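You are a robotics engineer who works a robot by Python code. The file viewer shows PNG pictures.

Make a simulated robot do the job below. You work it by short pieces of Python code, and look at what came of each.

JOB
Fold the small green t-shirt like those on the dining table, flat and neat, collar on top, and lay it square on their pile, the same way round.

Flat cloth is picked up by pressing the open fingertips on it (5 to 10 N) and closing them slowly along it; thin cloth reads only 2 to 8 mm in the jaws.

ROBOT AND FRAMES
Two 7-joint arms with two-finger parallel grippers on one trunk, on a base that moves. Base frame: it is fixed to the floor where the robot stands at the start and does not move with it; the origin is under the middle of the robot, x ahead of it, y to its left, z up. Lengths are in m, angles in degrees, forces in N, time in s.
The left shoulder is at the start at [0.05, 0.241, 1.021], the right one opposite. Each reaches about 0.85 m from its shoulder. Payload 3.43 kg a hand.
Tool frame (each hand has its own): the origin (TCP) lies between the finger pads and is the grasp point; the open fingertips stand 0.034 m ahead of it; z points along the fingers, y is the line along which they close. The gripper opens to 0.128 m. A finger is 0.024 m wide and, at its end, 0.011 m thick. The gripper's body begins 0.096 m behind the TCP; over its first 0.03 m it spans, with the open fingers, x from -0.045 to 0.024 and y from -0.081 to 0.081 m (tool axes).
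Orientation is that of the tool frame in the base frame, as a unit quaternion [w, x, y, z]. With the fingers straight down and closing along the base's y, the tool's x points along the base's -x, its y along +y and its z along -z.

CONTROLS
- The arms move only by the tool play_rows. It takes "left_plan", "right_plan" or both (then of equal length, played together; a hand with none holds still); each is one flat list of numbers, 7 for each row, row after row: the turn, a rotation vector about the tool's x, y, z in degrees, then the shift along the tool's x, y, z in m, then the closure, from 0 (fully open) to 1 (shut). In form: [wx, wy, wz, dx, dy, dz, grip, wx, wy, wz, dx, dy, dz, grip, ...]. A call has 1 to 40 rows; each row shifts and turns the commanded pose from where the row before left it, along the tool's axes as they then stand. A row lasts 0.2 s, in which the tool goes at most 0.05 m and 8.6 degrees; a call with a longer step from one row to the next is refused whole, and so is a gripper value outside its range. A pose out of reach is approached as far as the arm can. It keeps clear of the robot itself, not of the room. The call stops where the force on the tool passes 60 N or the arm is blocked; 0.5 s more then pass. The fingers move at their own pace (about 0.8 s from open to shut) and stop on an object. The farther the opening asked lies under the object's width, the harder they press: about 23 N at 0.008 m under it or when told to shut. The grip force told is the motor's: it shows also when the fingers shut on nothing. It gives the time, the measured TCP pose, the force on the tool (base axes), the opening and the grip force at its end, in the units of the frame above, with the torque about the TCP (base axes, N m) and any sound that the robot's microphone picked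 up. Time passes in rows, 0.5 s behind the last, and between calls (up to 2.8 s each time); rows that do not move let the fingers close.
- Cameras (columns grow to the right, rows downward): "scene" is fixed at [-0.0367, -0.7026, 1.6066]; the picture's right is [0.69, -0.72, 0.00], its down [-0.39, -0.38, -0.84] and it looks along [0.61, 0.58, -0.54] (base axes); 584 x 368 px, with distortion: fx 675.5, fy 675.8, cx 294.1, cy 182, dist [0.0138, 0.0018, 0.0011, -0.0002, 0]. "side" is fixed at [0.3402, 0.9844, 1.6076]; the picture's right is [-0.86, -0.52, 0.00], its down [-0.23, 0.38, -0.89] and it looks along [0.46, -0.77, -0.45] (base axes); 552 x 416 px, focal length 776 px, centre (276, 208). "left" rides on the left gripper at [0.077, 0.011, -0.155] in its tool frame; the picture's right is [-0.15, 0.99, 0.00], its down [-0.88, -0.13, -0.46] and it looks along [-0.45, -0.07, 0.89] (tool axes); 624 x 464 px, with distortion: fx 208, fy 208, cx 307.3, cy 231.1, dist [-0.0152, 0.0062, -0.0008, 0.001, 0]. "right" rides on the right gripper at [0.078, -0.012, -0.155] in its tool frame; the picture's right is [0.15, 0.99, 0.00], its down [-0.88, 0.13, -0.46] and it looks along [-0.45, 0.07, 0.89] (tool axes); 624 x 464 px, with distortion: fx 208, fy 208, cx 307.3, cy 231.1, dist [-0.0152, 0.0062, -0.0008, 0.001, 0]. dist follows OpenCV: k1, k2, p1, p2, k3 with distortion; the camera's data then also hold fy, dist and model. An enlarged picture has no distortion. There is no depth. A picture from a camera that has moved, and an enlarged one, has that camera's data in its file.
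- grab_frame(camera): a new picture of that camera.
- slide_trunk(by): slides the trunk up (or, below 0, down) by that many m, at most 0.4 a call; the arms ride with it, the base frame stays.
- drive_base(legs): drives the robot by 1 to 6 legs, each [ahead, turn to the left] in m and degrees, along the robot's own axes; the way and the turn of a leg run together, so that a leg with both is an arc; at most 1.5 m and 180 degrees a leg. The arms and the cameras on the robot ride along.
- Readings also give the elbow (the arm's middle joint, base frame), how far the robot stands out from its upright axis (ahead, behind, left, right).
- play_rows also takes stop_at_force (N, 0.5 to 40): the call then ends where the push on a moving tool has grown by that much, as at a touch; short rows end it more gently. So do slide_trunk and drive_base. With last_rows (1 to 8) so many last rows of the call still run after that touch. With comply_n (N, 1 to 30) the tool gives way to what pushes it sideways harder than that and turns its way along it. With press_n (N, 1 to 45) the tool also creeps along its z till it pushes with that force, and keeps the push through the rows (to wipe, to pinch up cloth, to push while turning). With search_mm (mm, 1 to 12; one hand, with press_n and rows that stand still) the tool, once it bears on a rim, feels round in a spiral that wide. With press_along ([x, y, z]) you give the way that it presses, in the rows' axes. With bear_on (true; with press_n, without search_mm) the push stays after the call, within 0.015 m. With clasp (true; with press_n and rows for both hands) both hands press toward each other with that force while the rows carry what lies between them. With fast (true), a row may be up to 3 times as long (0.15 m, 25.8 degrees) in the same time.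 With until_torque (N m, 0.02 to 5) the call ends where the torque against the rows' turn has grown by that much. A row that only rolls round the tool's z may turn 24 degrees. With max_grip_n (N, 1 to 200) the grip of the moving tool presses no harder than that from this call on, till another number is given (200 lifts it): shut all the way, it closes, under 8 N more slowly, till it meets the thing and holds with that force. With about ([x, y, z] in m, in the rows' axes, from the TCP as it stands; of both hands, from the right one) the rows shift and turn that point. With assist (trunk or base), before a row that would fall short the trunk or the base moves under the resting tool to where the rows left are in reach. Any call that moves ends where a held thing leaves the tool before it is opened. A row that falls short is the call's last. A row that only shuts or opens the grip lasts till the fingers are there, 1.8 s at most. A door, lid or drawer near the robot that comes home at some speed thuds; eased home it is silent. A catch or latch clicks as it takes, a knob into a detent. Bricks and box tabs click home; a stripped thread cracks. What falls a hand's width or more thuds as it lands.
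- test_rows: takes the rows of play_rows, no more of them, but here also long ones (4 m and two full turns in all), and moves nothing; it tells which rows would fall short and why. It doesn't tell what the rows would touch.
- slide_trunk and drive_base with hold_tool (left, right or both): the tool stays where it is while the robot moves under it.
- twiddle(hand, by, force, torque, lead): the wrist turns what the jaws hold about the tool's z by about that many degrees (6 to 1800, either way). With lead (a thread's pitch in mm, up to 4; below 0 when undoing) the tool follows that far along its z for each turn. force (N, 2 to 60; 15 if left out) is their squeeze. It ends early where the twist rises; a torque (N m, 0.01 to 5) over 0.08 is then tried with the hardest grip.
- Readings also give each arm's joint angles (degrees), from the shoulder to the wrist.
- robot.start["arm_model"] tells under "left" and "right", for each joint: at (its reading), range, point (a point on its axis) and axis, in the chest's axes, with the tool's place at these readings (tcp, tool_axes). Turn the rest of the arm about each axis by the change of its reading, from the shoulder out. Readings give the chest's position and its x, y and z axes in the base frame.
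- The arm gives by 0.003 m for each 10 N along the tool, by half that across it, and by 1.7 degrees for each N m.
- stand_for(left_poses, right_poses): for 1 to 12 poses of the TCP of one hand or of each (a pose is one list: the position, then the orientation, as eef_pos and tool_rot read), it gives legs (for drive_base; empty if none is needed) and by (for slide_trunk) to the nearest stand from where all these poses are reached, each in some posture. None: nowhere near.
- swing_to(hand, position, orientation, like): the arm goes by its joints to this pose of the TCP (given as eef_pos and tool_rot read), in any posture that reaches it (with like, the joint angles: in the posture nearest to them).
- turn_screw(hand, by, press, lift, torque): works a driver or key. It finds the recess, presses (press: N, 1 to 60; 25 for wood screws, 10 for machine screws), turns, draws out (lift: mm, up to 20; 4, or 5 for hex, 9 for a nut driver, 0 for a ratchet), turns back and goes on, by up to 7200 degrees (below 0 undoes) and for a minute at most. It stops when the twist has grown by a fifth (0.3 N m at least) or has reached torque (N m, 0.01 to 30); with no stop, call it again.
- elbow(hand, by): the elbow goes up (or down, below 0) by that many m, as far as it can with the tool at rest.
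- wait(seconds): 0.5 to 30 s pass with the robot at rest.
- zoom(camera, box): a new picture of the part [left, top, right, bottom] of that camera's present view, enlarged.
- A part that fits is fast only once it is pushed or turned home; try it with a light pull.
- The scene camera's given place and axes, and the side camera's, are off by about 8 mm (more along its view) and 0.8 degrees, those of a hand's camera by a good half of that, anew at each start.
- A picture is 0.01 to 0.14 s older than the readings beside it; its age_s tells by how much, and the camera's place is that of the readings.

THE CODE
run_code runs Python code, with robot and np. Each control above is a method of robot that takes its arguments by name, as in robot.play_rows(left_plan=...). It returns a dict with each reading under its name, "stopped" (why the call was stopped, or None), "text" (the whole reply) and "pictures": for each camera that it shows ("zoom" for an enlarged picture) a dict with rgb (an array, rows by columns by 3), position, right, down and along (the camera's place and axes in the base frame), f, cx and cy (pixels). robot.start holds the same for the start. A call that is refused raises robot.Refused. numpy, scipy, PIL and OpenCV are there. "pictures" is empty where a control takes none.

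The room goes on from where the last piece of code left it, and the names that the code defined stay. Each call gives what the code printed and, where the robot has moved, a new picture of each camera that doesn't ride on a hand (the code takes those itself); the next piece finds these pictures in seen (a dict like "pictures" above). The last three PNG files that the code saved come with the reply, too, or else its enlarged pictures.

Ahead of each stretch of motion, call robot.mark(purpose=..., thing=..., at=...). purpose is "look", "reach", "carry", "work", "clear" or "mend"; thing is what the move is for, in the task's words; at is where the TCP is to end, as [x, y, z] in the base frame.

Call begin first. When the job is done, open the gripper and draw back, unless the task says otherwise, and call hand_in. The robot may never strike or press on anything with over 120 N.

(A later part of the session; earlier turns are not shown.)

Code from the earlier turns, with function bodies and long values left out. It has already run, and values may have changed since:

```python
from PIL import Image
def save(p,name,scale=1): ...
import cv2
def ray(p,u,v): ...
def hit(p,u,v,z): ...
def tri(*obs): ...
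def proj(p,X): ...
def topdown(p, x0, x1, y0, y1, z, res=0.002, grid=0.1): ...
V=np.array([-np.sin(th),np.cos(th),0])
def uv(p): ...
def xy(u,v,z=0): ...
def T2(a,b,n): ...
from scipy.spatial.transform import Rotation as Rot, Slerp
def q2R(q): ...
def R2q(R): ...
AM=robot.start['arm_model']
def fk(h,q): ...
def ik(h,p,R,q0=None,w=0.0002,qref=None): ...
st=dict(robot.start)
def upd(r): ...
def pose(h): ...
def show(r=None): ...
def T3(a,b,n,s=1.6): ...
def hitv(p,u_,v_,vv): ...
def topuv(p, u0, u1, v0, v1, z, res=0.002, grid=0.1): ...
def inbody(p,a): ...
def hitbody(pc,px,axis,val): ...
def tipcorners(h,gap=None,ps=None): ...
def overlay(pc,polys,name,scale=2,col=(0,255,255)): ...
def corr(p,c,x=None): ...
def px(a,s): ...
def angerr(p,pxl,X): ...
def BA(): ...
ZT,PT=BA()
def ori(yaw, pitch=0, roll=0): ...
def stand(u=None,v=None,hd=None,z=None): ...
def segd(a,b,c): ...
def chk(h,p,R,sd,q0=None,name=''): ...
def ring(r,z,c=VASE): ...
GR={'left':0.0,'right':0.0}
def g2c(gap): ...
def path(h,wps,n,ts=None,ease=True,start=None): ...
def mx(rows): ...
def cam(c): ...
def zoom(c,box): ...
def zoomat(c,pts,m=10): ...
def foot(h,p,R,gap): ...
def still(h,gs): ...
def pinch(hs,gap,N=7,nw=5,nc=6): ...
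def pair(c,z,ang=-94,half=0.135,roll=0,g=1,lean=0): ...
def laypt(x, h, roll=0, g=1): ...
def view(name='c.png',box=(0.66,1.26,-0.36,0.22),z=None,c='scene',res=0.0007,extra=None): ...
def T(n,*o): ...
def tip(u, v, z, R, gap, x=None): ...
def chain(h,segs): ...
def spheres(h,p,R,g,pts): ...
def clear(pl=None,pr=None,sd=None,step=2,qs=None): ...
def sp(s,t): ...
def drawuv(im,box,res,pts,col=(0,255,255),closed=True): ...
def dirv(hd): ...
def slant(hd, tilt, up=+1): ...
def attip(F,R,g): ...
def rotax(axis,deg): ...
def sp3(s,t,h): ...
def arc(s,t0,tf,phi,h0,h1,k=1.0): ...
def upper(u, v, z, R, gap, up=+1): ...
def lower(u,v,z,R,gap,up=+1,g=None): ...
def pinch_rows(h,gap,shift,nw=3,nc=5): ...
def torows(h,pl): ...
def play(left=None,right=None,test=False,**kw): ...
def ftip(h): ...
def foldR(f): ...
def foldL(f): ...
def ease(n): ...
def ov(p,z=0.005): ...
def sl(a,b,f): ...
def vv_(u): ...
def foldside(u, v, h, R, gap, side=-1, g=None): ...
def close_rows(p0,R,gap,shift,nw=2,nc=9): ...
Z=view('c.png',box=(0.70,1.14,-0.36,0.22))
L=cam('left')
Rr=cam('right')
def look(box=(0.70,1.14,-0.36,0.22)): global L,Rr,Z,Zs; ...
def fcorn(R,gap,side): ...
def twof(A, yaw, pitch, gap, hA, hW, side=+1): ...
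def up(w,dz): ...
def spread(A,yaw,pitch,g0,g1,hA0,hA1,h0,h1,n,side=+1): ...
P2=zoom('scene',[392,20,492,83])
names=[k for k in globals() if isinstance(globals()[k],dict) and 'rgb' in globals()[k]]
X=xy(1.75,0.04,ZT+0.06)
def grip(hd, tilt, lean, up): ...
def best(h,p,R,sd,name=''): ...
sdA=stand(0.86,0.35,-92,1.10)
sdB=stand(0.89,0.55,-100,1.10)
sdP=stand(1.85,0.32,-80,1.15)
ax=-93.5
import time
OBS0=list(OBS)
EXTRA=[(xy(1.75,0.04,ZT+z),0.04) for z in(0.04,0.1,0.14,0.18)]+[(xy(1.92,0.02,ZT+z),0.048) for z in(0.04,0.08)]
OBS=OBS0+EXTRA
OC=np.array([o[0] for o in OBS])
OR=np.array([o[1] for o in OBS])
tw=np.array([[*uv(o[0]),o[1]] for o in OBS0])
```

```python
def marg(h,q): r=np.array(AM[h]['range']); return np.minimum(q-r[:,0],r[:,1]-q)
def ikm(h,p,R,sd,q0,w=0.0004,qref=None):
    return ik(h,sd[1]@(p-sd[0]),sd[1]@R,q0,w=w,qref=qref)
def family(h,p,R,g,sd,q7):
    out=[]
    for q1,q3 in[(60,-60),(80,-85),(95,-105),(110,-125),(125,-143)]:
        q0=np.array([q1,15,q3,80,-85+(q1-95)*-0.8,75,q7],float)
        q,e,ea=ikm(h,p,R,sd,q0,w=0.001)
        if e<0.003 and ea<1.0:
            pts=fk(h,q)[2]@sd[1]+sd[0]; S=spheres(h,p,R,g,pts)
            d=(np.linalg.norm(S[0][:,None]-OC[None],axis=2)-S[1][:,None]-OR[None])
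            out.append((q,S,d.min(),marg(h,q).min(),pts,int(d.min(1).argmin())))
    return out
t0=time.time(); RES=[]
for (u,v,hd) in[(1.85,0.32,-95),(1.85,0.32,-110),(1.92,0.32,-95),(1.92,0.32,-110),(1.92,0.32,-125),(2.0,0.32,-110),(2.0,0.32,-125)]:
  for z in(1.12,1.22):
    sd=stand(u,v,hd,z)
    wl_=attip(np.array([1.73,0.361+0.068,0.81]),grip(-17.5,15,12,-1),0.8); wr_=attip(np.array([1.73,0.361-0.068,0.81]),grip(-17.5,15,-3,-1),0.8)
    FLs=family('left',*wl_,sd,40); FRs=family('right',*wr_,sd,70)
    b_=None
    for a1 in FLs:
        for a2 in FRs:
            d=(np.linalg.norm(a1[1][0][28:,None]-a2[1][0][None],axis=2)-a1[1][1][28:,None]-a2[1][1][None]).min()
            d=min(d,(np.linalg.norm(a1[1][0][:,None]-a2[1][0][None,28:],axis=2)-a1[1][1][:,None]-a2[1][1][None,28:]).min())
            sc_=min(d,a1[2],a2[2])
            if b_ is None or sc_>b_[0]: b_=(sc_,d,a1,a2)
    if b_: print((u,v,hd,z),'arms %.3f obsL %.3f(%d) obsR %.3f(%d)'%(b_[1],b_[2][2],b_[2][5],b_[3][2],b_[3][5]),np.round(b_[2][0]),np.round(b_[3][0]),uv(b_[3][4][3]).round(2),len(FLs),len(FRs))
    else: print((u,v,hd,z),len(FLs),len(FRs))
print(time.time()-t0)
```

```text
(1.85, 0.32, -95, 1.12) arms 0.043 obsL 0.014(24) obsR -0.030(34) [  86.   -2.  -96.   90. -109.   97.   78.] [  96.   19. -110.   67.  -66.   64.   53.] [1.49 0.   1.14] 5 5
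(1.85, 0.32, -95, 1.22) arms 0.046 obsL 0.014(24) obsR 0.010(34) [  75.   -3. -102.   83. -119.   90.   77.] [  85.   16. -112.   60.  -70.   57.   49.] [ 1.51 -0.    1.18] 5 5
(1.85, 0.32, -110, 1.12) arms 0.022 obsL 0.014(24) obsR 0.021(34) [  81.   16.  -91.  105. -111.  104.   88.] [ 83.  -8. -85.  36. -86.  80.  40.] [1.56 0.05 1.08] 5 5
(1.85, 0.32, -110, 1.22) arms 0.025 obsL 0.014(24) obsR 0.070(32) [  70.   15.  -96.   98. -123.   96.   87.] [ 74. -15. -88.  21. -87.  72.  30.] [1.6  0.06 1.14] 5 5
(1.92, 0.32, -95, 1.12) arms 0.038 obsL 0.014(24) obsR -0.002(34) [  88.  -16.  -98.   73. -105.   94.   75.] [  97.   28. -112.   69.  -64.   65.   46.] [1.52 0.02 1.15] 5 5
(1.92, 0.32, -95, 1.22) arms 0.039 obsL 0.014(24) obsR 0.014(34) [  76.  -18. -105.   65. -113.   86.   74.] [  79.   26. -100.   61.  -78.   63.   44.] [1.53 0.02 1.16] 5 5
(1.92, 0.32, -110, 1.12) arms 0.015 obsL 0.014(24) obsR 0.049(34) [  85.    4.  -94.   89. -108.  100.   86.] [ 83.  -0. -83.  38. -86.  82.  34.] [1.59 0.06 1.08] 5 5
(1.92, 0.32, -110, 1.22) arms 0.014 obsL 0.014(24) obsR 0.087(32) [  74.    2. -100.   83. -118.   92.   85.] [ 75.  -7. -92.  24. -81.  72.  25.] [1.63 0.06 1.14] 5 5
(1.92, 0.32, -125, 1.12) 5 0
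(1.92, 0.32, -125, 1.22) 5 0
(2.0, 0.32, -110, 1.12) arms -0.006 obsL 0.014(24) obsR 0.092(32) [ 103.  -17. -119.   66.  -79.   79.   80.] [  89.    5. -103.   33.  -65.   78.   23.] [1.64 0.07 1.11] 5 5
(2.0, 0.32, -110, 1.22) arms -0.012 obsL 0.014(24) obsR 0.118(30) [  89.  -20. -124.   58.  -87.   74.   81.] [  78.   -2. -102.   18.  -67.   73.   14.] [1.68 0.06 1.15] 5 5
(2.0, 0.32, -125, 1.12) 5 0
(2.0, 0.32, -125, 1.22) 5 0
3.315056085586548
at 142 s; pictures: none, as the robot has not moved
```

```python
for (u,v,hd,z) in[(0.89,0.55,-95,1.10),(0.89,0.62,-95,1.10),(0.89,0.68,-95,1.10),(0.89,0.55,-95,1.22),(0.89,0.62,-95,1.22),(0.89,0.62,-95,1.0)]:
    sd=stand(u,v,hd,z)
    for tilt in(40,55):
        for h,t,lean,q7 in[('left',0.068,14,-50),('right',-0.068,-4,140)]:
            w=attip(sp3(0.03,t,0.02),grip(ax,tilt,lean,-1),1)
            F=family(h,*w,sd,q7)
            print((v,z,tilt),h,[(np.round(f[0]).astype(int).tolist(),int(f[3])) for f in F[:3:2]])
```

```text
(0.55, 1.1, 40) left [([44, 50, -74, 140, -161, 79, -9], 3), ([69, 51, -100, 140, -160, 74, 7], 3)]
(0.55, 1.1, 40) right []
(0.55, 1.1, 55) left []
(0.55, 1.1, 55) right []
(0.62, 1.1, 40) left [([41, 46, -62, 128, -154, 74, -22], 9), ([72, 50, -97, 128, -152, 64, -1], 12)]
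(0.62, 1.1, 40) right [([54, 22, -77, 116, -160, 93, 169], 3), ([54, 22, -77, 116, -160, 93, 169], 3)]
(0.62, 1.1, 55) left []
(0.62, 1.1, 55) right []
(0.68, 1.1, 40) left [([46, 43, -62, 116, -149, 69, -28], 15), ([75, 47, -95, 116, -145, 57, -8], 18)]
(0.68, 1.1, 40) right [([64, 20, -82, 104, -153, 83, 169], 3), ([64, 21, -82, 104, -153, 83, 169], 3)]
(0.68, 1.1, 55) left []
(0.68, 1.1, 55) right []
(0.55, 1.22, 40) left []
(0.55, 1.22, 40) right []
(0.55, 1.22, 55) left []
(0.55, 1.22, 55) right []
(0.62, 1.22, 40) left []
(0.62, 1.22, 40) right []
(0.62, 1.22, 55) left []
(0.62, 1.22, 55) right []
(0.62, 1.0, 40) left [([57, 46, -59, 133, -138, 85, -20], 10), ([89, 51, -94, 133, -132, 70, -4], 10)]
(0.62, 1.0, 40) right [([66, 19, -70, 121, -146, 103, 169], 3), ([66, 20, -70, 121, -146, 103, 169], 3)]
(0.62, 1.0, 55) left [([70, 52, -86, 140, -161, 76, -2], 3), ([91, 50, -109, 140, -161, 71, 12], 3)]
(0.62, 1.0, 55) right []
at 142 s; pictures: none, as the robot has not moved
```

```python
c0,ax0=stand(); hd0=-62.1
def test2(sp_,ll,lr,upr=1,tilt=5):
    C=c0+ax0[0]*0.45; C[2]=0.86
    wl_=attip(C+ax0[1]*sp_/2,grip(hd0,tilt,ll,-1),0.8); wr_=attip(C-ax0[1]*sp_/2,grip(hd0,tilt,-lr,upr),0.8)
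    wl1=attip(C+ax0[1]*0.16+[0,0,0.02],grip(hd0,tilt,ll+5,-1),0.8); wr1=attip(C-ax0[1]*0.16+[0,0,0.02],grip(hd0,tilt,-lr-5,upr),0.8)
    pl=path('left',[up((*pose('left'),0.8),0.06),wl1,wl_],30,ts=[0.1,0.75,1]); pr=path('right',[up((*pose('right'),0.8),0.06),wr1,wr_],30,ts=[0.1,0.75,1])
    print(sp_,ll,lr,robot.test_rows(left_plan=torows('left',pl),right_plan=torows('right',pr))['text'][:300])
for sp_,l in[(0.14,5),(0.14,10),(0.14,14),(0.14,18),(0.14,22),(0.14,26)]: test2(sp_,l,l)
```

```text
0.14 5 5 every row is in reach
0.14 10 10 every row is in reach
0.14 14 14 every row is in reach
0.14 18 18 every row is in reach
0.14 22 22 every row is in reach
0.14 26 26 every row is in reach
at 142 s; pictures: scene, side
```

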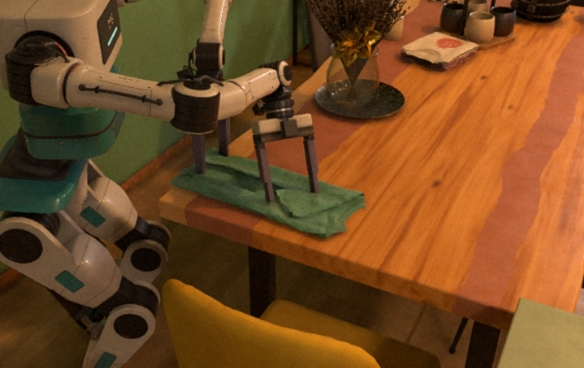

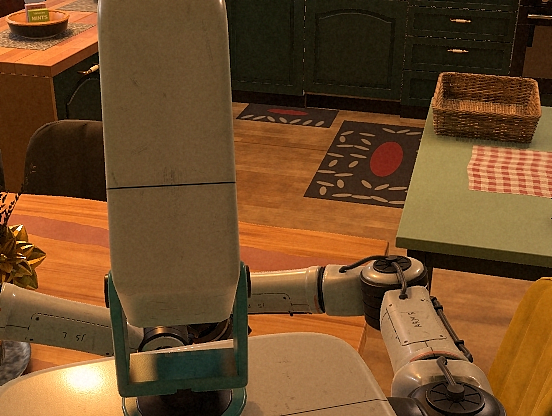

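```python
test2(0.02,0,0)
G=zoom('scene',[170,40,350,215])
im=np.array(Image.fromarray(G['rgb']).resize((G['rgb'].shape[1]*2,G['rgb'].shape[0]*2),Image.LANCZOS))
im=np.clip(im*1.6,0,255).astype(np.uint8)
for h in('left','right'):
    p,R=pose(h); S=spheres(h,p,R,GR[h],fk(h,st[h+'_joint angles'])[2]@ax0+c0)
    for cc,rr in list(zip(*S))[24:29]:
        w=proj(G,cc[None])[0]*2; dep=(cc-np.array(G['position']))@np.array(G['along'])
        cv2.circle(im,(int(w[0]),int(w[1])),int(rr*G['f']*2/dep),(0,255,255),1)
Image.fromarray(im).save('a.png')
```

```text
0.02 0 0 left hand would fall short: row 28 (row 28: the arm would meet the other arm; short by 0.012 m and 0.0 degrees; another posture of the arm reaches the last pose; with assist the robot looks for a place from which the rows are in reach)
right hand would fall short: row 28 (row 28: the arm would meet
at 142 s; pictures: scene, side, a.png
```

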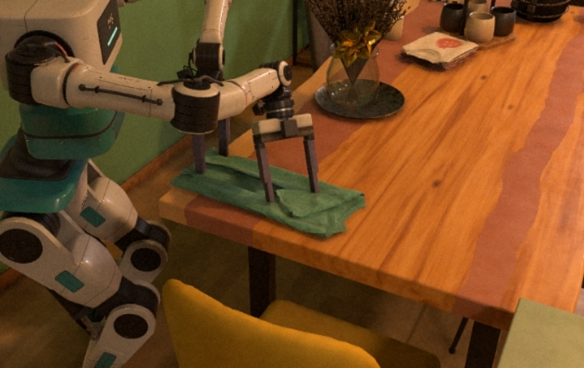

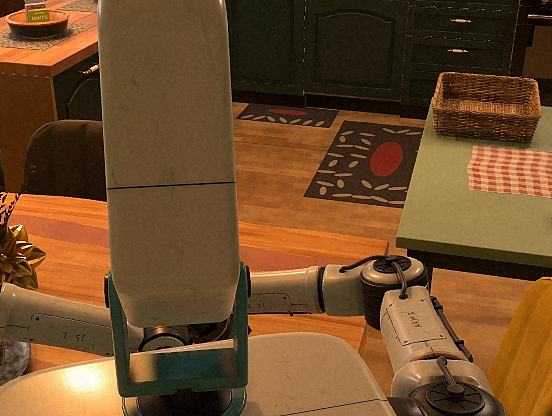

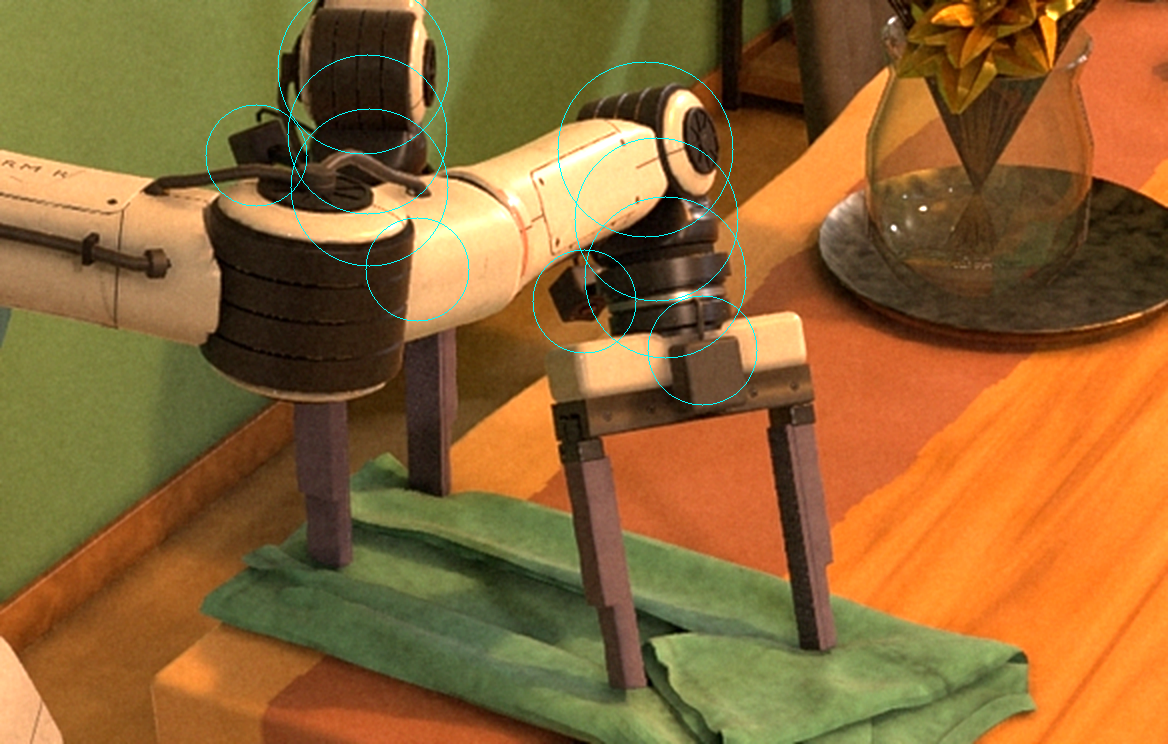

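```python
for (u,v,hd,z) in[(0.89,0.55,-95,1.10),(0.89,0.60,-95,1.10),(0.89,0.65,-95,1.10),(0.89,0.6,-95,1.03),(0.89,0.65,-95,1.03)]:
    sd=stand(u,v,hd,z)
    for tilt in(35,45):
        for h,t,lean,q7,upv in[('left',0.068,18,-30,-1),('right',-0.068,-18,-30,1)]:
            w=attip(sp3(0.03,t,0.02),grip(ax,tilt,lean,upv),1)
            F=family(h,*w,sd,q7)
            print((v,z,tilt),h,[(np.round(f[0]).astype(int).tolist(),int(f[3])) for f in F[:3:2]])
def pilesearch(stands,zs,ll,lr,tilt):
  for (u,v,hd) in stands:
   for z in zs:
    sd=stand(u,v,hd,z)
    wl_=attip(np.array([1.73,0.361+0.068,0.81]),grip(-17.5,tilt,ll,-1),0.8); wr_=attip(np.array([1.73,0.361-0.068,0.81]),grip(-17.5,tilt,-lr,1),0.8)
    FLs=family('left',*wl_,sd,40); FRs=family('right',*wr_,sd,-130)
    b_=None
    for a1 in FLs:
        for a2 in FRs:
            d=(np.linalg.norm(a1[1][0][28:,None]-a2[1][0][None],axis=2)-a1[1][1][28:,None]-a2[1][1][None]).min()
            d=min(d,(np.linalg.norm(a1[1][0][:,None]-a2[1][0][None,28:],axis=2)-a1[1][1][:,None]-a2[1][1][None,28:]).min())
            sc_=min(d,a2[2])
            if b_ is None or sc_>b_[0]: b_=(sc_,d,a1,a2)
    if b_: print((u,v,hd,z),'arms %.3f obsL %.3f(%d) obsR %.3f(%d)'%(b_[1],b_[2][2],b_[2][5],b_[3][2],b_[3][5]),np.round(b_[2][0]),np.round(b_[3][0]),uv(b_[3][4][3]).round(2),len(FLs),len(FRs))
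    else: print((u,v,hd,z),len(FLs),len(FRs))
pilesearch([(1.85,0.30,-92),(1.85,0.30,-100),(1.9,0.30,-92),(1.9,0.30,-100),(1.95,0.3,-100)],(1.12,1.2),18,18,15)
```

```text
(0.55, 1.1, 35) left [([40, 52, -65, 138, -151, 74, -16], 5), ([75, 55, -102, 138, -151, 63, 4], 5)]
(0.55, 1.1, 35) right [([49, 36, -75, 132, -153, 81, -10], 10), ([76, 37, -101, 132, -149, 70, 9], 12)]
(0.55, 1.1, 45) left []
(0.55, 1.1, 45) right []
(0.6, 1.1, 35) left [([45, 51, -64, 129, -145, 70, -21], 14), ([78, 53, -101, 129, -144, 57, -2], 14)]
(0.6, 1.1, 35) right [([53, 34, -74, 122, -148, 75, -15], 15), ([78, 35, -100, 122, -144, 64, 3], 19)]
(0.6, 1.1, 45) left []
(0.6, 1.1, 45) right [([79, 34, -108, 126, -161, 66, 14], 3), ([90, 30, -120, 126, -161, 63, 25], 3)]
(0.65, 1.1, 35) left [([50, 48, -65, 119, -139, 65, -26], 24), ([80, 50, -100, 119, -137, 52, -9], 24)]
(0.65, 1.1, 35) right [([57, 32, -74, 112, -144, 70, -20], 20), ([80, 33, -100, 112, -139, 58, -3], 25)]
(0.65, 1.1, 45) left [([39, 48, -61, 124, -157, 62, -25], 7), ([71, 52, -98, 124, -158, 54, -1], 5)]
(0.65, 1.1, 45) right [([49, 32, -72, 117, -161, 69, -18], 3), ([73, 34, -99, 117, -158, 61, 3], 6)]
(0.6, 1.03, 35) left [([55, 51, -61, 133, -133, 77, -20], 10), ([89, 55, -99, 133, -130, 61, -5], 10)]
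(0.6, 1.03, 35) right [([63, 34, -71, 126, -137, 82, -13], 17), ([88, 36, -97, 126, -131, 67, 2], 17)]
(0.6, 1.03, 45) left [([46, 52, -60, 139, -151, 75, -19], 5), ([82, 56, -98, 139, -150, 64, 1], 5)]
(0.6, 1.03, 45) right [([56, 34, -72, 131, -154, 82, -13], 9), ([82, 36, -98, 131, -150, 72, 7], 12)]
(0.65, 1.03, 35) left [([59, 49, -63, 123, -130, 73, -26], 21), ([91, 52, -99, 123, -125, 56, -12], 21)]
(0.65, 1.03, 35) right [([66, 32, -72, 116, -134, 76, -19], 28), ([90, 34, -98, 116, -127, 61, -4], 28)]
(0.65, 1.03, 45) left [([50, 50, -60, 129, -146, 70, -24], 15), ([83, 54, -97, 129, -145, 58, -4], 15)]
(0.65, 1.03, 45) right [([59, 33, -71, 122, -151, 76, -17], 13), ([83, 35, -97, 122, -146, 65, 2], 17)]
(1.85, 0.3, -92, 1.12) arms 0.087 obsL -0.000(24) obsR -0.039(34) [  84.   -4.  -96.   97. -115.   98.   83.] [  91.   19. -108.   53.  -55.   79. -139.] [ 1.52 -0.04  1.12] 5 5
(1.85, 0.3, -92, 1.2) arms 0.089 obsL -0.000(24) obsR -0.008(34) [  75.   -5. -102.   92. -125.   93.   83.] [  82.   15. -107.   46.  -58.   75. -144.] [ 1.53 -0.04  1.15] 5 5
(1.85, 0.3, -100, 1.12) arms 0.059 obsL -0.000(24) obsR 0.003(34) [  82.    4.  -95.  104. -116.  102.   88.] [  87.    1. -102.   33.  -58.   87. -146.] [ 1.56 -0.01  1.1 ] 5 5
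(1.85, 0.3, -100, 1.2) arms 0.055 obsL -0.000(24) obsR 0.043(34) [  73.    4. -100.   99. -127.   97.   88.] [  78.   -4. -102.   20.  -62.   83. -154.] [ 1.59 -0.01  1.13] 5 5
(1.9, 0.3, -92, 1.12) arms 0.077 obsL -0.000(24) obsR -0.015(34) [  87.  -14.  -98.   85. -112.   95.   82.] [  92.   24. -109.   54.  -54.   81. -143.] [ 1.54 -0.03  1.12] 5 5
(1.9, 0.3, -92, 1.2) arms 0.080 obsL -0.000(24) obsR 0.012(34) [  77.  -15. -104.   80. -121.   90.   82.] [  83.   21. -108.   47.  -57.   76. -148.] [ 1.56 -0.03  1.16] 5 5
(1.9, 0.3, -100, 1.12) arms 0.051 obsL -0.000(24) obsR 0.024(34) [  85.   -5.  -97.   92. -113.   99.   87.] [  88.    7. -103.   34.  -58.   88. -150.] [ 1.58 -0.01  1.1 ] 5 5
(1.9, 0.3, -100, 1.2) arms 0.043 obsL -0.000(24) obsR 0.062(34) [  97.  -15. -124.   87.  -99.   71.   96.] [  79.    1. -102.   22.  -61.   84. -158.] [ 1.61 -0.01  1.13] 5 5
(1.95, 0.3, -100, 1.12) arms 0.031 obsL -0.000(24) obsR 0.051(34) [ 106.  -20. -117.   80.  -88.   76.   88.] [  88.   11. -104.   32.  -58.   90. -156.] [ 1.61 -0.    1.1 ] 5 5
(1.95, 0.3, -100, 1.2) arms 0.017 obsL -0.000(24) obsR 0.091(34) [  90.  -20. -118.   74. -102.   77.   89.] [  79.    5. -102.   19.  -61.   86. -163.] [ 1.65 -0.01  1.13] 5 5
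at 142 s; pictures: none, as the robot has not moved
```

```python
G=zoom('scene',[0,60,260,368])
k=2
im=np.array(Image.fromarray(G['rgb']).resize((G['rgb'].shape[1]*k,G['rgb'].shape[0]*k),Image.LANCZOS))
im=np.clip(im*1.9,0,255).astype(np.uint8)
cb=np.array([*st['robot x, y, heading'][:2],0])
for z,col in[(0.70,(0,255,255)),(0.76,(255,255,0))]:
    for (xf,yw) in[(0.13,0.12),(0.13,0.2)]:
        P_=np.array([cb+ax0[0]*x+ax0[1]*y+[0,0,z] for x,y in[(-0.1,-yw),(xf,-yw),(xf,yw),(-0.1,yw)]])
        w=(proj(G,P_)*k).astype(np.int32); cv2.polylines(im,[w],False,col,1)
Image.fromarray(im).save('a.png'); print(st['stands out'])
```

```text
[0.6, 0.28, 0.33, 0.38]
at 142 s; pictures: a.png
```

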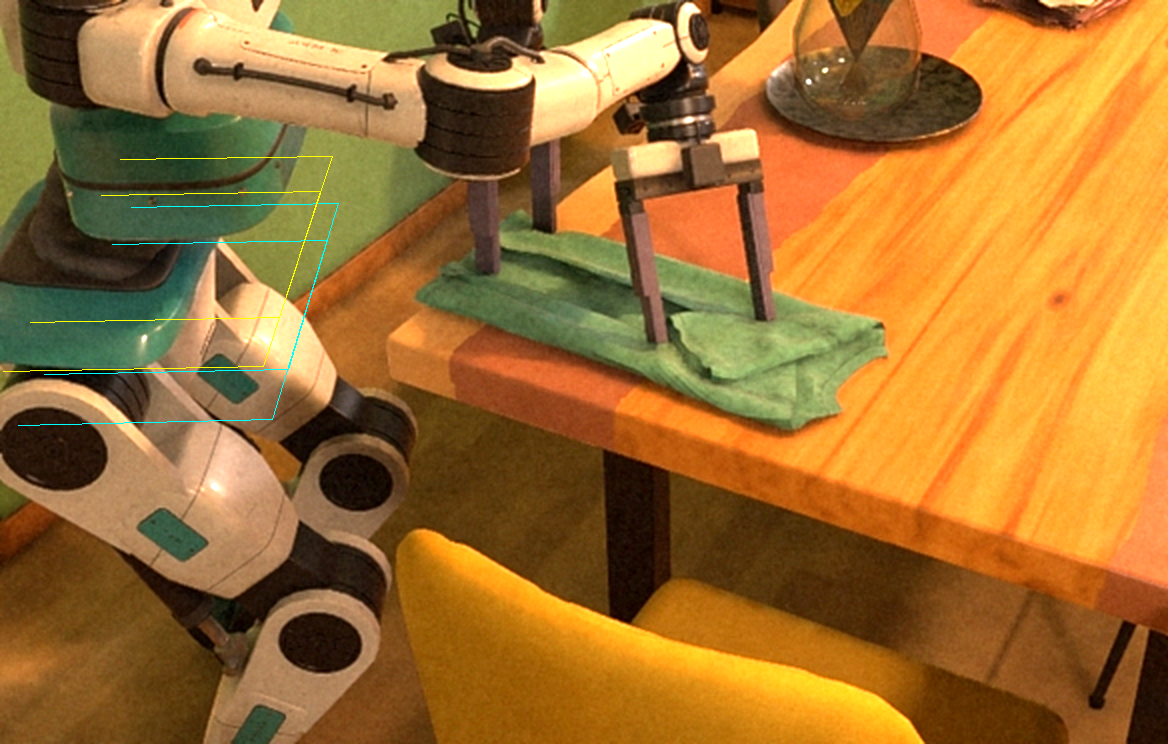

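```python
q0s={h:np.array(st[h+'_joint angles']) for h in('left','right')}
def tobody(w,sd): return (sd[1]@(w[0]-sd[0]),sd[1]@w[1],w[2])
def toworld(w,sd): return (w[0]@sd[1]+sd[0],sd[1].T@w[1],w[2])
sd0=stand()
cur={h:(*pose(h),GR[h]) for h in('left','right')}
PL=np.array([0.942,-0.247]); PR=np.array([0.806,-0.238])
for (u,v,hd,z) in[(0.82,0.335,-92,1.10),(0.84,0.33,-94,1.10),(0.84,0.33,-94,1.16),(0.86,0.33,-94,1.10),(0.83,0.32,-96,1.10)]:
    sd=stand(u,v,hd,z); print((u,v,hd,z))
    sl0=toworld(tobody(up(cur['left'],0.06),sd0),sd); sr0=toworld(tobody(up(cur['right'],0.06),sd0),sd)
    wl_=attip(xy(*PL,ZT+0.004),grip(ax,-2,17,-1),0.75); wr_=attip(xy(*PR,ZT+0.004),grip(ax,-2,-17,1),0.75)
    pl=path('left',[up(wl_,0.04),wl_],16,start=sl0); pr=path('right',[up(wr_,0.04),wr_],16,start=sr0)
    q=clear(pl,pr,sd,qs=q0s)
    wl2=attip(xy(PL[0]+0.005,PL[1]+0.085,ZT+0.14),grip(ax,15,17,-1),1); wr2=attip(xy(PR[0]+0.005,PR[1]+0.085,ZT+0.14),grip(ax,15,-17,1),1)
    q=clear(path('left',[wl2],6,start=pl[-1]),path('right',[wr2],6,start=pr[-1]),sd,qs=q)
    print('   elbow',uv(fk('left',q['left'])[2][3]@sd[1]+sd[0]))
print(np.round(tw[np.argsort(tw[:,0])][:14],3))
```

```text
(0.82, 0.335, -92, 1.1)
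{'arms': (np.float64(-0.032), 6, (15, 25)), 'obs': (np.float64(0.02), 15, 'left', 34), 'ik': (np.float64(0.0), 15, 'right')} {'left': array([  89.,   27., -105.,   62.,  -67.,   70.,  -62.]), 'right': array([ 84.,   9., -96.,  54., -77.,  71., -46.])}
{'arms': (np.float64(0.039), 5, (25, 25)), 'obs': (np.float64(-0.007), 2, 'left', 34), 'ik': (np.float64(0.0), 5, 'right')} {'left': array([ 106.,   51., -101.,  110.,  -83.,   66.,  -35.]), 'right': array([103.,  25., -97., 103., -90.,  67., -11.])}
   elbow [1.2808 0.0655 1.1536]
(0.84, 0.33, -94, 1.1)
{'arms': (np.float64(-0.032), 6, (15, 25)), 'obs': (np.float64(0.002), 15, 'left', 34), 'ik': (np.float64(0.0), 15, 'right')} {'left': array([  90.,   29., -105.,   66.,  -68.,   68.,  -58.]), 'right': array([ 84.,   9., -96.,  55., -77.,  71., -48.])}
{'arms': (np.float64(0.039), 5, (25, 25)), 'obs': (np.float64(-0.023), 2, 'left', 34), 'ik': (np.float64(0.0), 5, 'right')} {'left': array([ 106.,   51., -101.,  113.,  -85.,   66.,  -30.]), 'right': array([103.,  27., -97., 104., -90.,  66., -14.])}
   elbow [1.2924 0.0463 1.1552]
(0.84, 0.33, -94, 1.16)
{'arms': (np.float64(-0.035), 6, (15, 25)), 'obs': (np.float64(0.023), 14, 'left', 34), 'ik': (np.float64(0.0), 15, 'right')} {'left': array([  83.,   27., -106.,   61.,  -69.,   63.,  -61.]), 'right': array([ 78.,   7., -97.,  49., -78.,  66., -52.])}
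{'arms': (np.float64(0.039), 5, (25, 25)), 'obs': (np.float64(0.001), 2, 'left', 34), 'ik': (np.float64(0.0), 5, 'right')} {'left': array([ 100.,   51., -104.,  114.,  -92.,   60.,  -28.]), 'right': array([  97.,   26., -100.,  105.,  -97.,   62.,  -11.])}
   elbow [1.2919 0.041  1.1906]
(0.86, 0.33, -94, 1.1)
{'arms': (np.float64(-0.032), 6, (15, 25)), 'obs': (np.float64(-0.005), 15, 'left', 34), 'ik': (np.float64(0.0), 15, 'right')} {'left': array([  89.,   27., -105.,   65.,  -68.,   67.,  -56.]), 'right': array([ 84.,  12., -96.,  57., -77.,  71., -49.])}
{'arms': (np.float64(0.039), 5, (25, 25)), 'obs': (np.float64(-0.03), 2, 'left', 34), 'ik': (np.float64(0.0), 5, 'right')} {'left': array([ 106.,   48., -101.,  112.,  -85.,   65.,  -27.]), 'right': array([103.,  30., -97., 106., -89.,  67., -16.])}
   elbow [1.2986 0.0343 1.1587]
(0.83, 0.32, -96, 1.1)
{'arms': (np.float64(-0.032), 6, (15, 25)), 'obs': (np.float64(-0.005), 15, 'left', 34), 'ik': (np.float64(0.0), 15, 'right')} {'left': array([  91.,   36., -106.,   73.,  -69.,   66.,  -56.]), 'right': array([ 84.,   6., -96.,  54., -77.,  71., -47.])}
{'arms': (np.float64(0.039), 5, (25, 25)), 'obs': (np.float64(-0.028), 2, 'left', 34), 'ik': (np.float64(0.0), 5, 'right')} {'left': array([ 107.,   57., -101.,  118.,  -85.,   67.,  -29.]), 'right': array([103.,  23., -96., 104., -90.,  66., -12.])}
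   elbow [1.2946 0.0425 1.1508]
[[ 1.245 -0.105  0.94   0.012]
 [ 1.252 -0.15   0.967  0.012]
 [ 1.267 -0.08   1.06   0.025]
 [ 1.272 -0.035  1.06   0.025]
 [ 1.28  -0.123  1.06   0.025]
 [ 1.282 -0.079  1.02   0.025]
 [ 1.282 -0.079  1.1    0.025]
 [ 1.285 -0.11   0.965  0.055]
 [ 1.287 -0.04   1.1    0.025]
 [ 1.287 -0.04   1.02   0.025]
 [ 1.293 -0.116  1.1    0.025]
 [ 1.293 -0.116  1.02   0.025]
 [ 1.294  0.004  1.06   0.025]
 [ 1.305 -0.006  1.1    0.025]]
at 142 s; pictures: none, as the robot has not moved
```

```python
def bodypt(x,y,z,sd=None):
    c,a_=stand() if sd is None else sd
    p=c+a_[0]*x+a_[1]*y; p[2]=z; return p
hdn=-62.1
wl_=attip(bodypt(0.48,0.07,ZT+0.075),grip(hdn-4.5,-2,17,-1),g2c(0.032)); wr_=attip(bodypt(0.53,-0.11,ZT+0.075),grip(hdn-4.5,-2,-19,1),g2c(0.032))
wlm=attip(bodypt(0.385,0.04,ZT+0.06),sl(cur['left'][1],wl_[1],0.4),g2c(0.06)); wrm=attip(bodypt(0.535,-0.16,ZT+0.065),sl(cur['right'][1],wr_[1],0.4),g2c(0.07))
pl=path('left',[up(cur['left'],0.025),wlm,wl_],20,ts=[0.14,0.48,1]); pr=path('right',[up(cur['right'],0.025),wrm,wr_],20,ts=[0.14,0.48,1])
q=clear(pl,pr); play(pl,pr,test=True)
def drivesim(legs,n=5,start=None):
    u,v=uv(np.array([*st['robot x, y, heading'][:2],0]))[:2] if start is None else start[:2]; hd=st['robot x, y, heading'][2]-17.5 if start is None else start[2]
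    out=[(u,v,hd)]
    for d,a_ in legs:
        for i in range(n):
            m=np.radians(hd+a_/n/2); u+=d/n*np.cos(m); v+=d/n*np.sin(m); hd+=a_/n; out.append((u,v,hd))
    return out
def rideclear(legs,W=None,q=None,n=6,z=None,sd_=None,start=None):
    sd_=stand() if sd_ is None else sd_; S=[]
    for h in('left','right'):
        w=(*pose(h),GR[h]) if W is None else W[h]; qq=st[h+'_joint angles'] if q is None else q[h]
        s=spheres(h,*w,fk(h,qq)[2]@sd_[1]+sd_[0]); S.append(((s[0]-sd_[0])@sd_[1].T,s[1]))
    C=np.vstack([s[0] for s in S]); Rd=np.r_[S[0][1],S[1][1]]
    OC=np.array([o[0] for o in OBS]);OR=np.array([o[1] for o in OBS]); out=[]
    for u,v,hd in drivesim(legs,n,start):
        sd=stand(u,v,hd,sd_[0][2]); Cw=C@sd[1]+sd[0]
        d=np.linalg.norm(Cw[:,None]-OC[None],axis=2)-Rd[:,None]-OR[None]
        out.append((round(d.min(),3),int(d.min(1).argmin()),round(1.05-((Cw@V)+Rd).max(),3)))
    print('end',np.round([u,v,hd],3),'obs',min(out),'wall',min(o[2] for o in out))
rideclear([(0.025,0),(0.078,-27)],dict(left=pl[-1],right=pr[-1]),q)
```

```text
{'arms': (np.float64(0.033), 4, (24, 25)), 'obs': (np.float64(0.095), 19, 'left', 28), 'ik': (np.float64(0.0), 19, 'right')} {'left': array([  98.,   32., -103.,   91.,  -71.,   69.,  -39.]), 'right': array([ 93.,  35., -96.,  83., -73.,  72., -40.])}
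[(8.6, 0.0183), (4.2, 0.0084)] every row is in reach
end [  0.805   0.327 -89.1  ] obs (np.float64(0.022), 34, np.float64(0.72)) wall 0.508
at 142 s; pictures: scene, side
```

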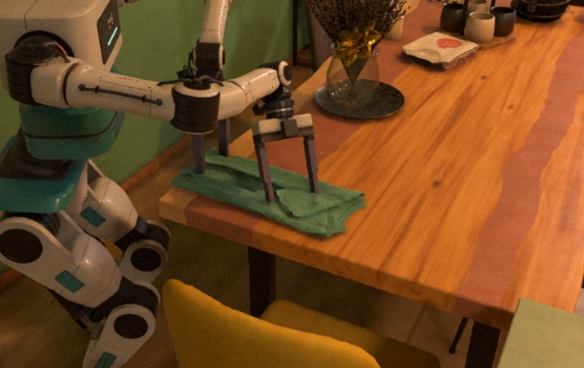

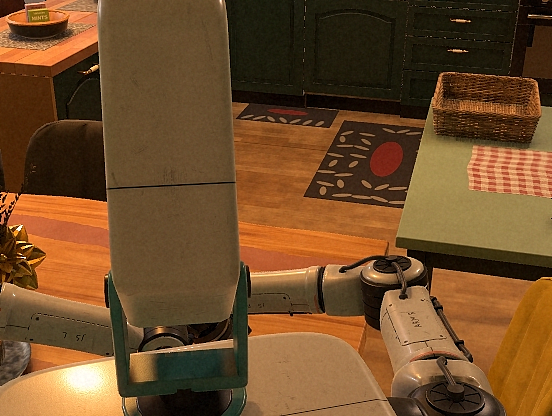

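```python
wl_=attip(bodypt(0.52,0.035,ZT+0.085),grip(hdn-4.5,-2,17,-1),g2c(0.032)); wr_=attip(bodypt(0.54,-0.135,ZT+0.085),grip(hdn-4.5,-2,-19,1),g2c(0.032))
wlm=attip(bodypt(0.385,0.03,ZT+0.06),sl(cur['left'][1],wl_[1],0.42),g2c(0.06)); wrm=attip(bodypt(0.535,-0.17,ZT+0.065),sl(cur['right'][1],wr_[1],0.45),g2c(0.07))
pl=path('left',[up(cur['left'],0.025),wlm,wl_],20,ts=[0.13,0.5,1]); pr=path('right',[up(cur['right'],0.025),wrm,wr_],20,ts=[0.13,0.5,1])
q=clear(pl,pr); play(pl,pr,test=True)
rideclear([(0.022,0),(0.078,-27)],dict(left=pl[-1],right=pr[-1]),q)
robot.mark(purpose='reach',thing='small green t-shirt (shoulders)',at=list(pr[-1][0]))
play(pl,pr)
rideclear([(0.022,0),(0.078,-27)])
look()
```

```text
{'arms': (np.float64(0.034), 4, (24, 25)), 'obs': (np.float64(0.086), 19, 'left', 28), 'ik': (np.float64(0.0), 19, 'right')} {'left': array([  97.,   22., -101.,   77.,  -68.,   72.,  -44.]), 'right': array([ 94.,  37., -96.,  80., -72.,  74., -45.])}
[(8.6, 0.0159), (4.3, 0.0089)] every row is in reach
end [  0.803   0.329 -89.1  ] obs (np.float64(0.053), 34, np.float64(0.685)) wall 0.508
t 147.2 stopped None base [0.6106, 0.6367, -44.6] uv [0.7738 0.4236] chest z 1.1014 out [0.61, 0.28, 0.41, 0.48]
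  left tcp uv [ 1.0613 -0.0147  0.8749] F [2.6, 0.2, 1.4] gap 0.031 gf 0.0 elb uv [1.2327 0.2814 1.157 ] q [102.0, 21.1, -109.4, 77.0, -61.3, 67.4, -45.9]
  right tcp uv [ 0.9019 -0.1212  0.8754] F [0.4, -1.2, -1.1] gap 0.031 gf 0.0 elb uv [ 0.5642 -0.0395  1.059 ] q [79.6, 35.6, -73.8, 79.2, -85.4, 86.1, -42.6]
end [  0.803   0.329 -89.1  ] obs (np.float64(0.066), 34, np.float64(0.685)) wall 0.508
Traceback (most recent call last):
  File "code91", line 10, in <module>
    look()
    ~~~~^^
  File "code70", line 11, in look
    Z=view('c.png',box=box)
  File "code28", line 4, in view
    Z=zoomat(c,[xy(a,b,z) for a in box[:2] for b in box[2:]],2)
  File "code20", line 40, in zoomat
    w=proj(cam(c),np.array(pts)); H,W=S[c]['rgb'].shape[:2]
                                      ~^^^
TypeError: tuple indices must be integers or slices, not str
at 147 s; pictures: scene, side
```

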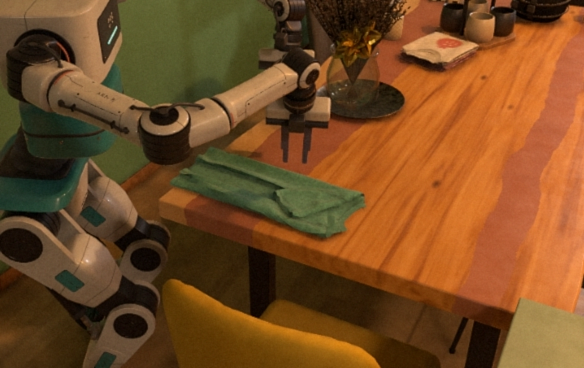

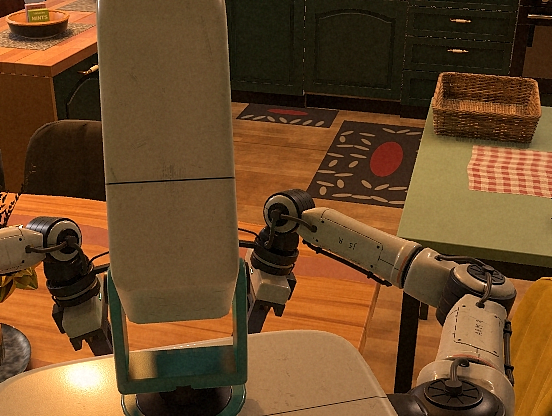

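```python
S={c:corr(robot.start['pictures'][c],c) for c in robot.start['pictures']}
look()
```

```text
left tip [ 1.0516 -0.0175  0.8424]
right tip [ 0.9114 -0.1155  0.8433]
at 147 s; pictures: c.png, s.png, h.png
```

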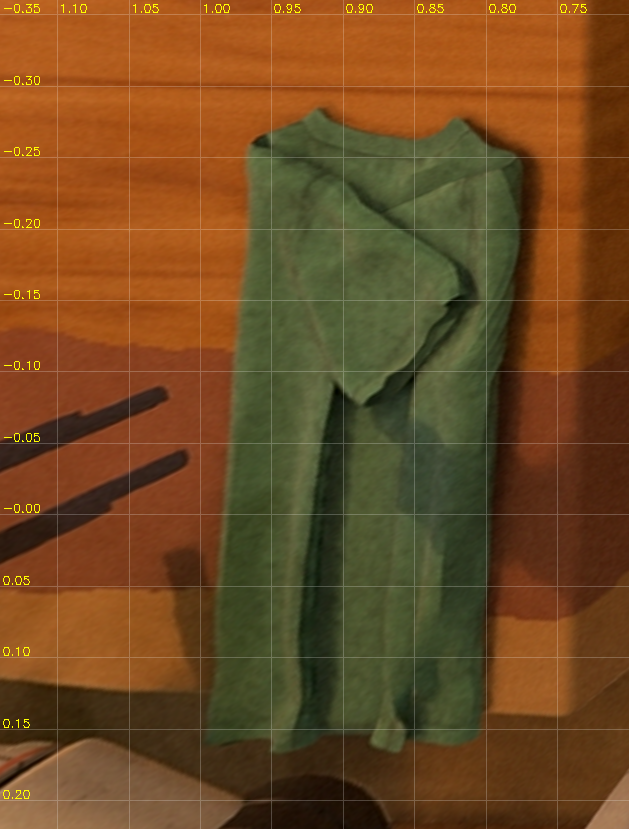

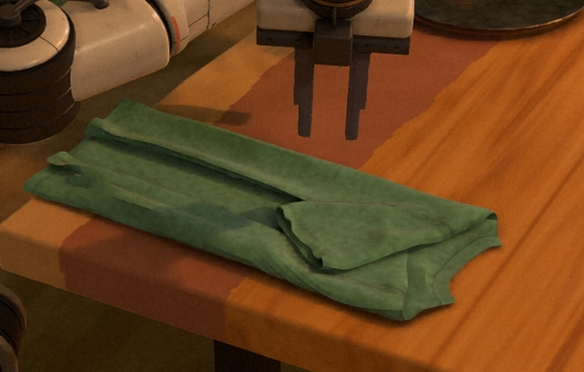

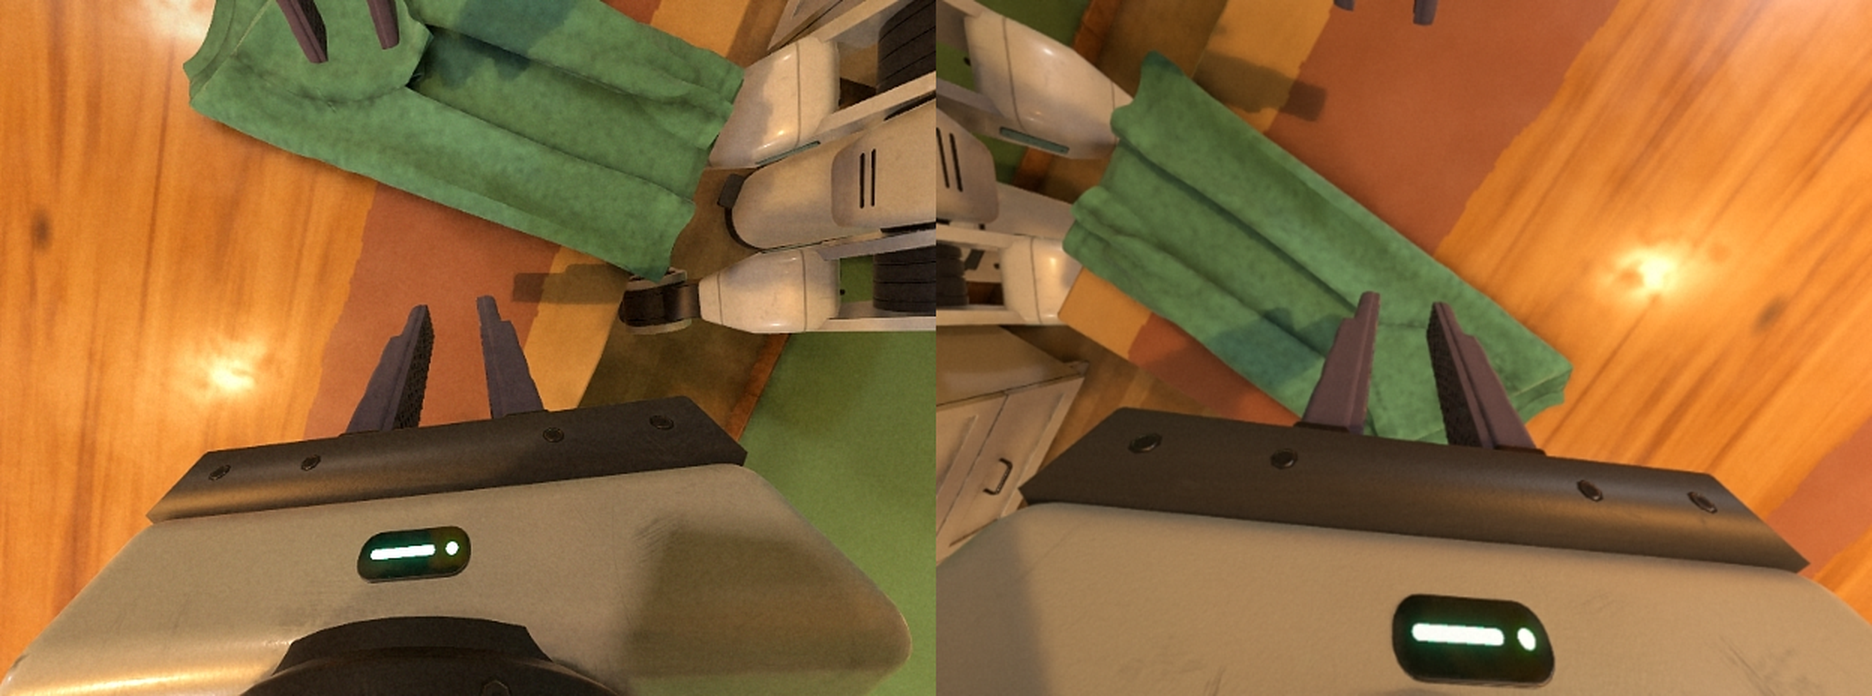

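```python
Lpre,Rpre,Zpre=L,Rr,Z
robot.mark(purpose='reach',thing='small green t-shirt (shoulders)',at=list(xy(0.69,-0.21,ZT+0.12)))
r=robot.drive_base(legs=[[0.022,0],[0.078,-27]]); upd(r); show(); print(r['text'][:200])
look()
```

```text
t 149.7 stopped None base [0.6707, 0.5565, -71.4] uv [0.807  0.3291] chest z 1.1014 out [0.61, 0.28, 0.41, 0.48]
  left tcp uv [ 0.8619 -0.189   0.875 ] F [1.7, -1.4, 2.0] gap 0.031 gf 0.1 elb uv [ 1.1484 -0.0024  1.157 ] q [102.0, 21.1, -109.4, 77.0, -61.4, 67.4, -45.9]
  right tcp uv [ 0.6714 -0.211   0.875 ] F [-0.1, -0.6, -1.3] gap 0.031 gf 0.0 elb uv [0.4059 0.0136 1.06  ] q [79.7, 35.7, -74.0, 79.8, -85.8, 86.1, -42.0]
t: 149.7
left_eef_pos: [0.8789, 0.0789, 0.875]
left_tool_rot: [-0.15, -0.124, 0.981, 0.001]
left_wrist_force: [1.7, -1.4, 2.0]
left_ft_torque: [0.33, 0.21, 0.05]
left_finger_gap: 0.031
left_gripper_fo
left tip [ 0.852  -0.1872  0.8425]
right tip [ 0.6823 -0.2103  0.8428]
at 150 s; pictures: scene, side, c.png, s.png, h.png
```

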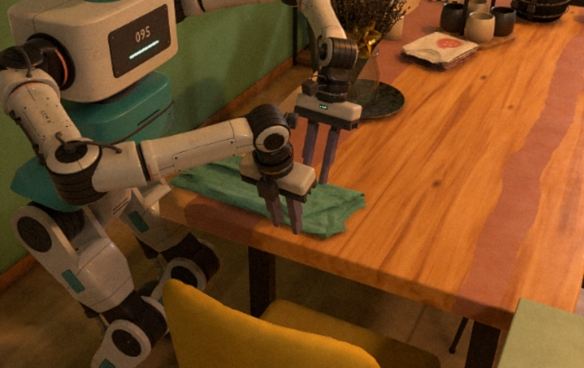

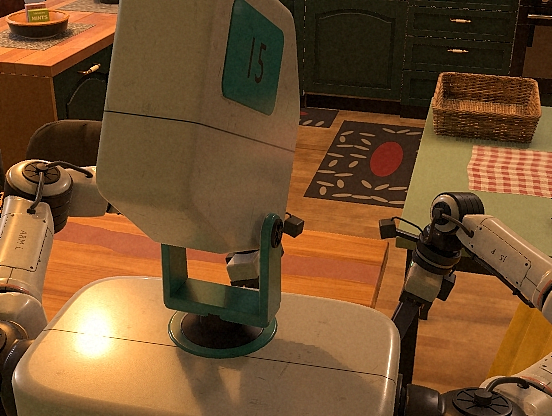

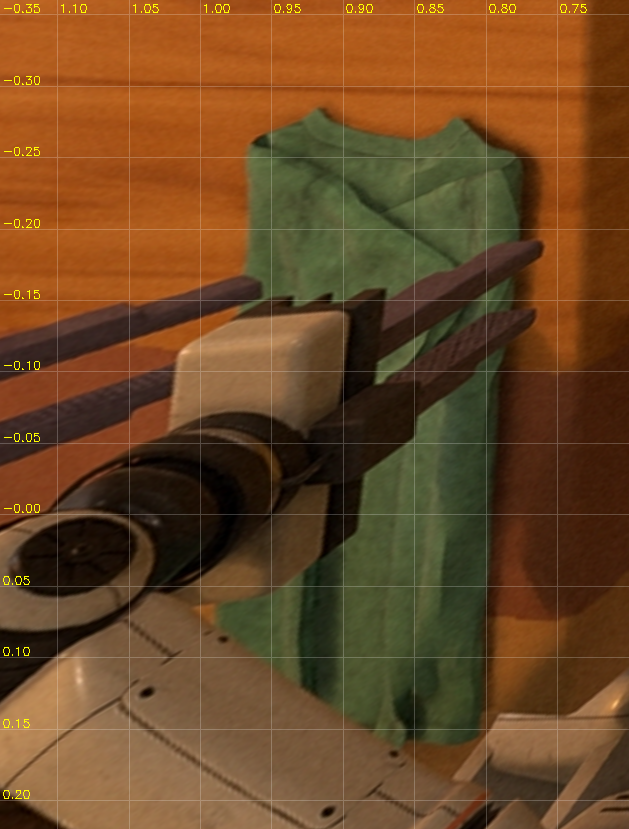

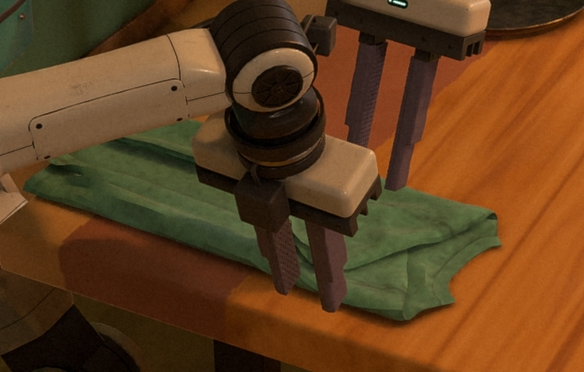

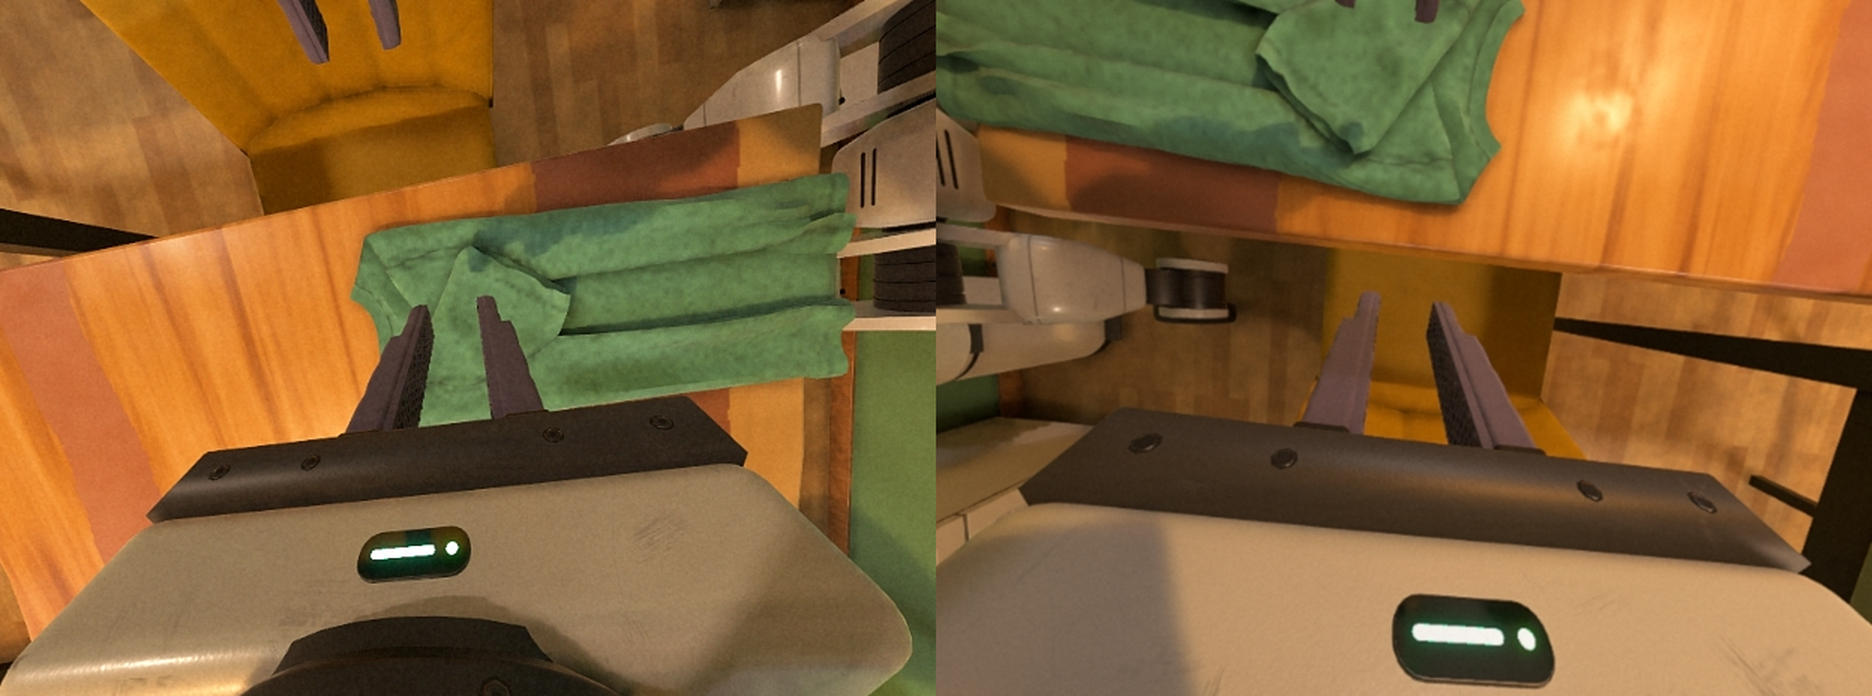

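```python
bx=(0.75,0.99,-0.31,-0.17)
a=zoomat('left',[xy(u_,v_,ZT) for u_ in bx[:2] for v_ in bx[2:]],2); b=zoomat('right',[xy(u_,v_,ZT) for u_ in bx[:2] for v_ in bx[2:]],2)
ims=[topuv(p,*bx,ZT+0.007,0.0004,0.02) for p in(a,b,Lpre,Zpre)]
Image.fromarray(np.vstack([np.hstack(ims[:2]),np.hstack(ims[2:])])).save('a.png')
bx=(0.76,1.04,-0.32,0.2)
Image.fromarray(np.hstack([topuv(p,*bx,ZT+0.007,0.0006,0.02) for p in(L,Lpre,Rpre)])).save('b.png')
```

```text
at 150 s; pictures: a.png, b.png
```

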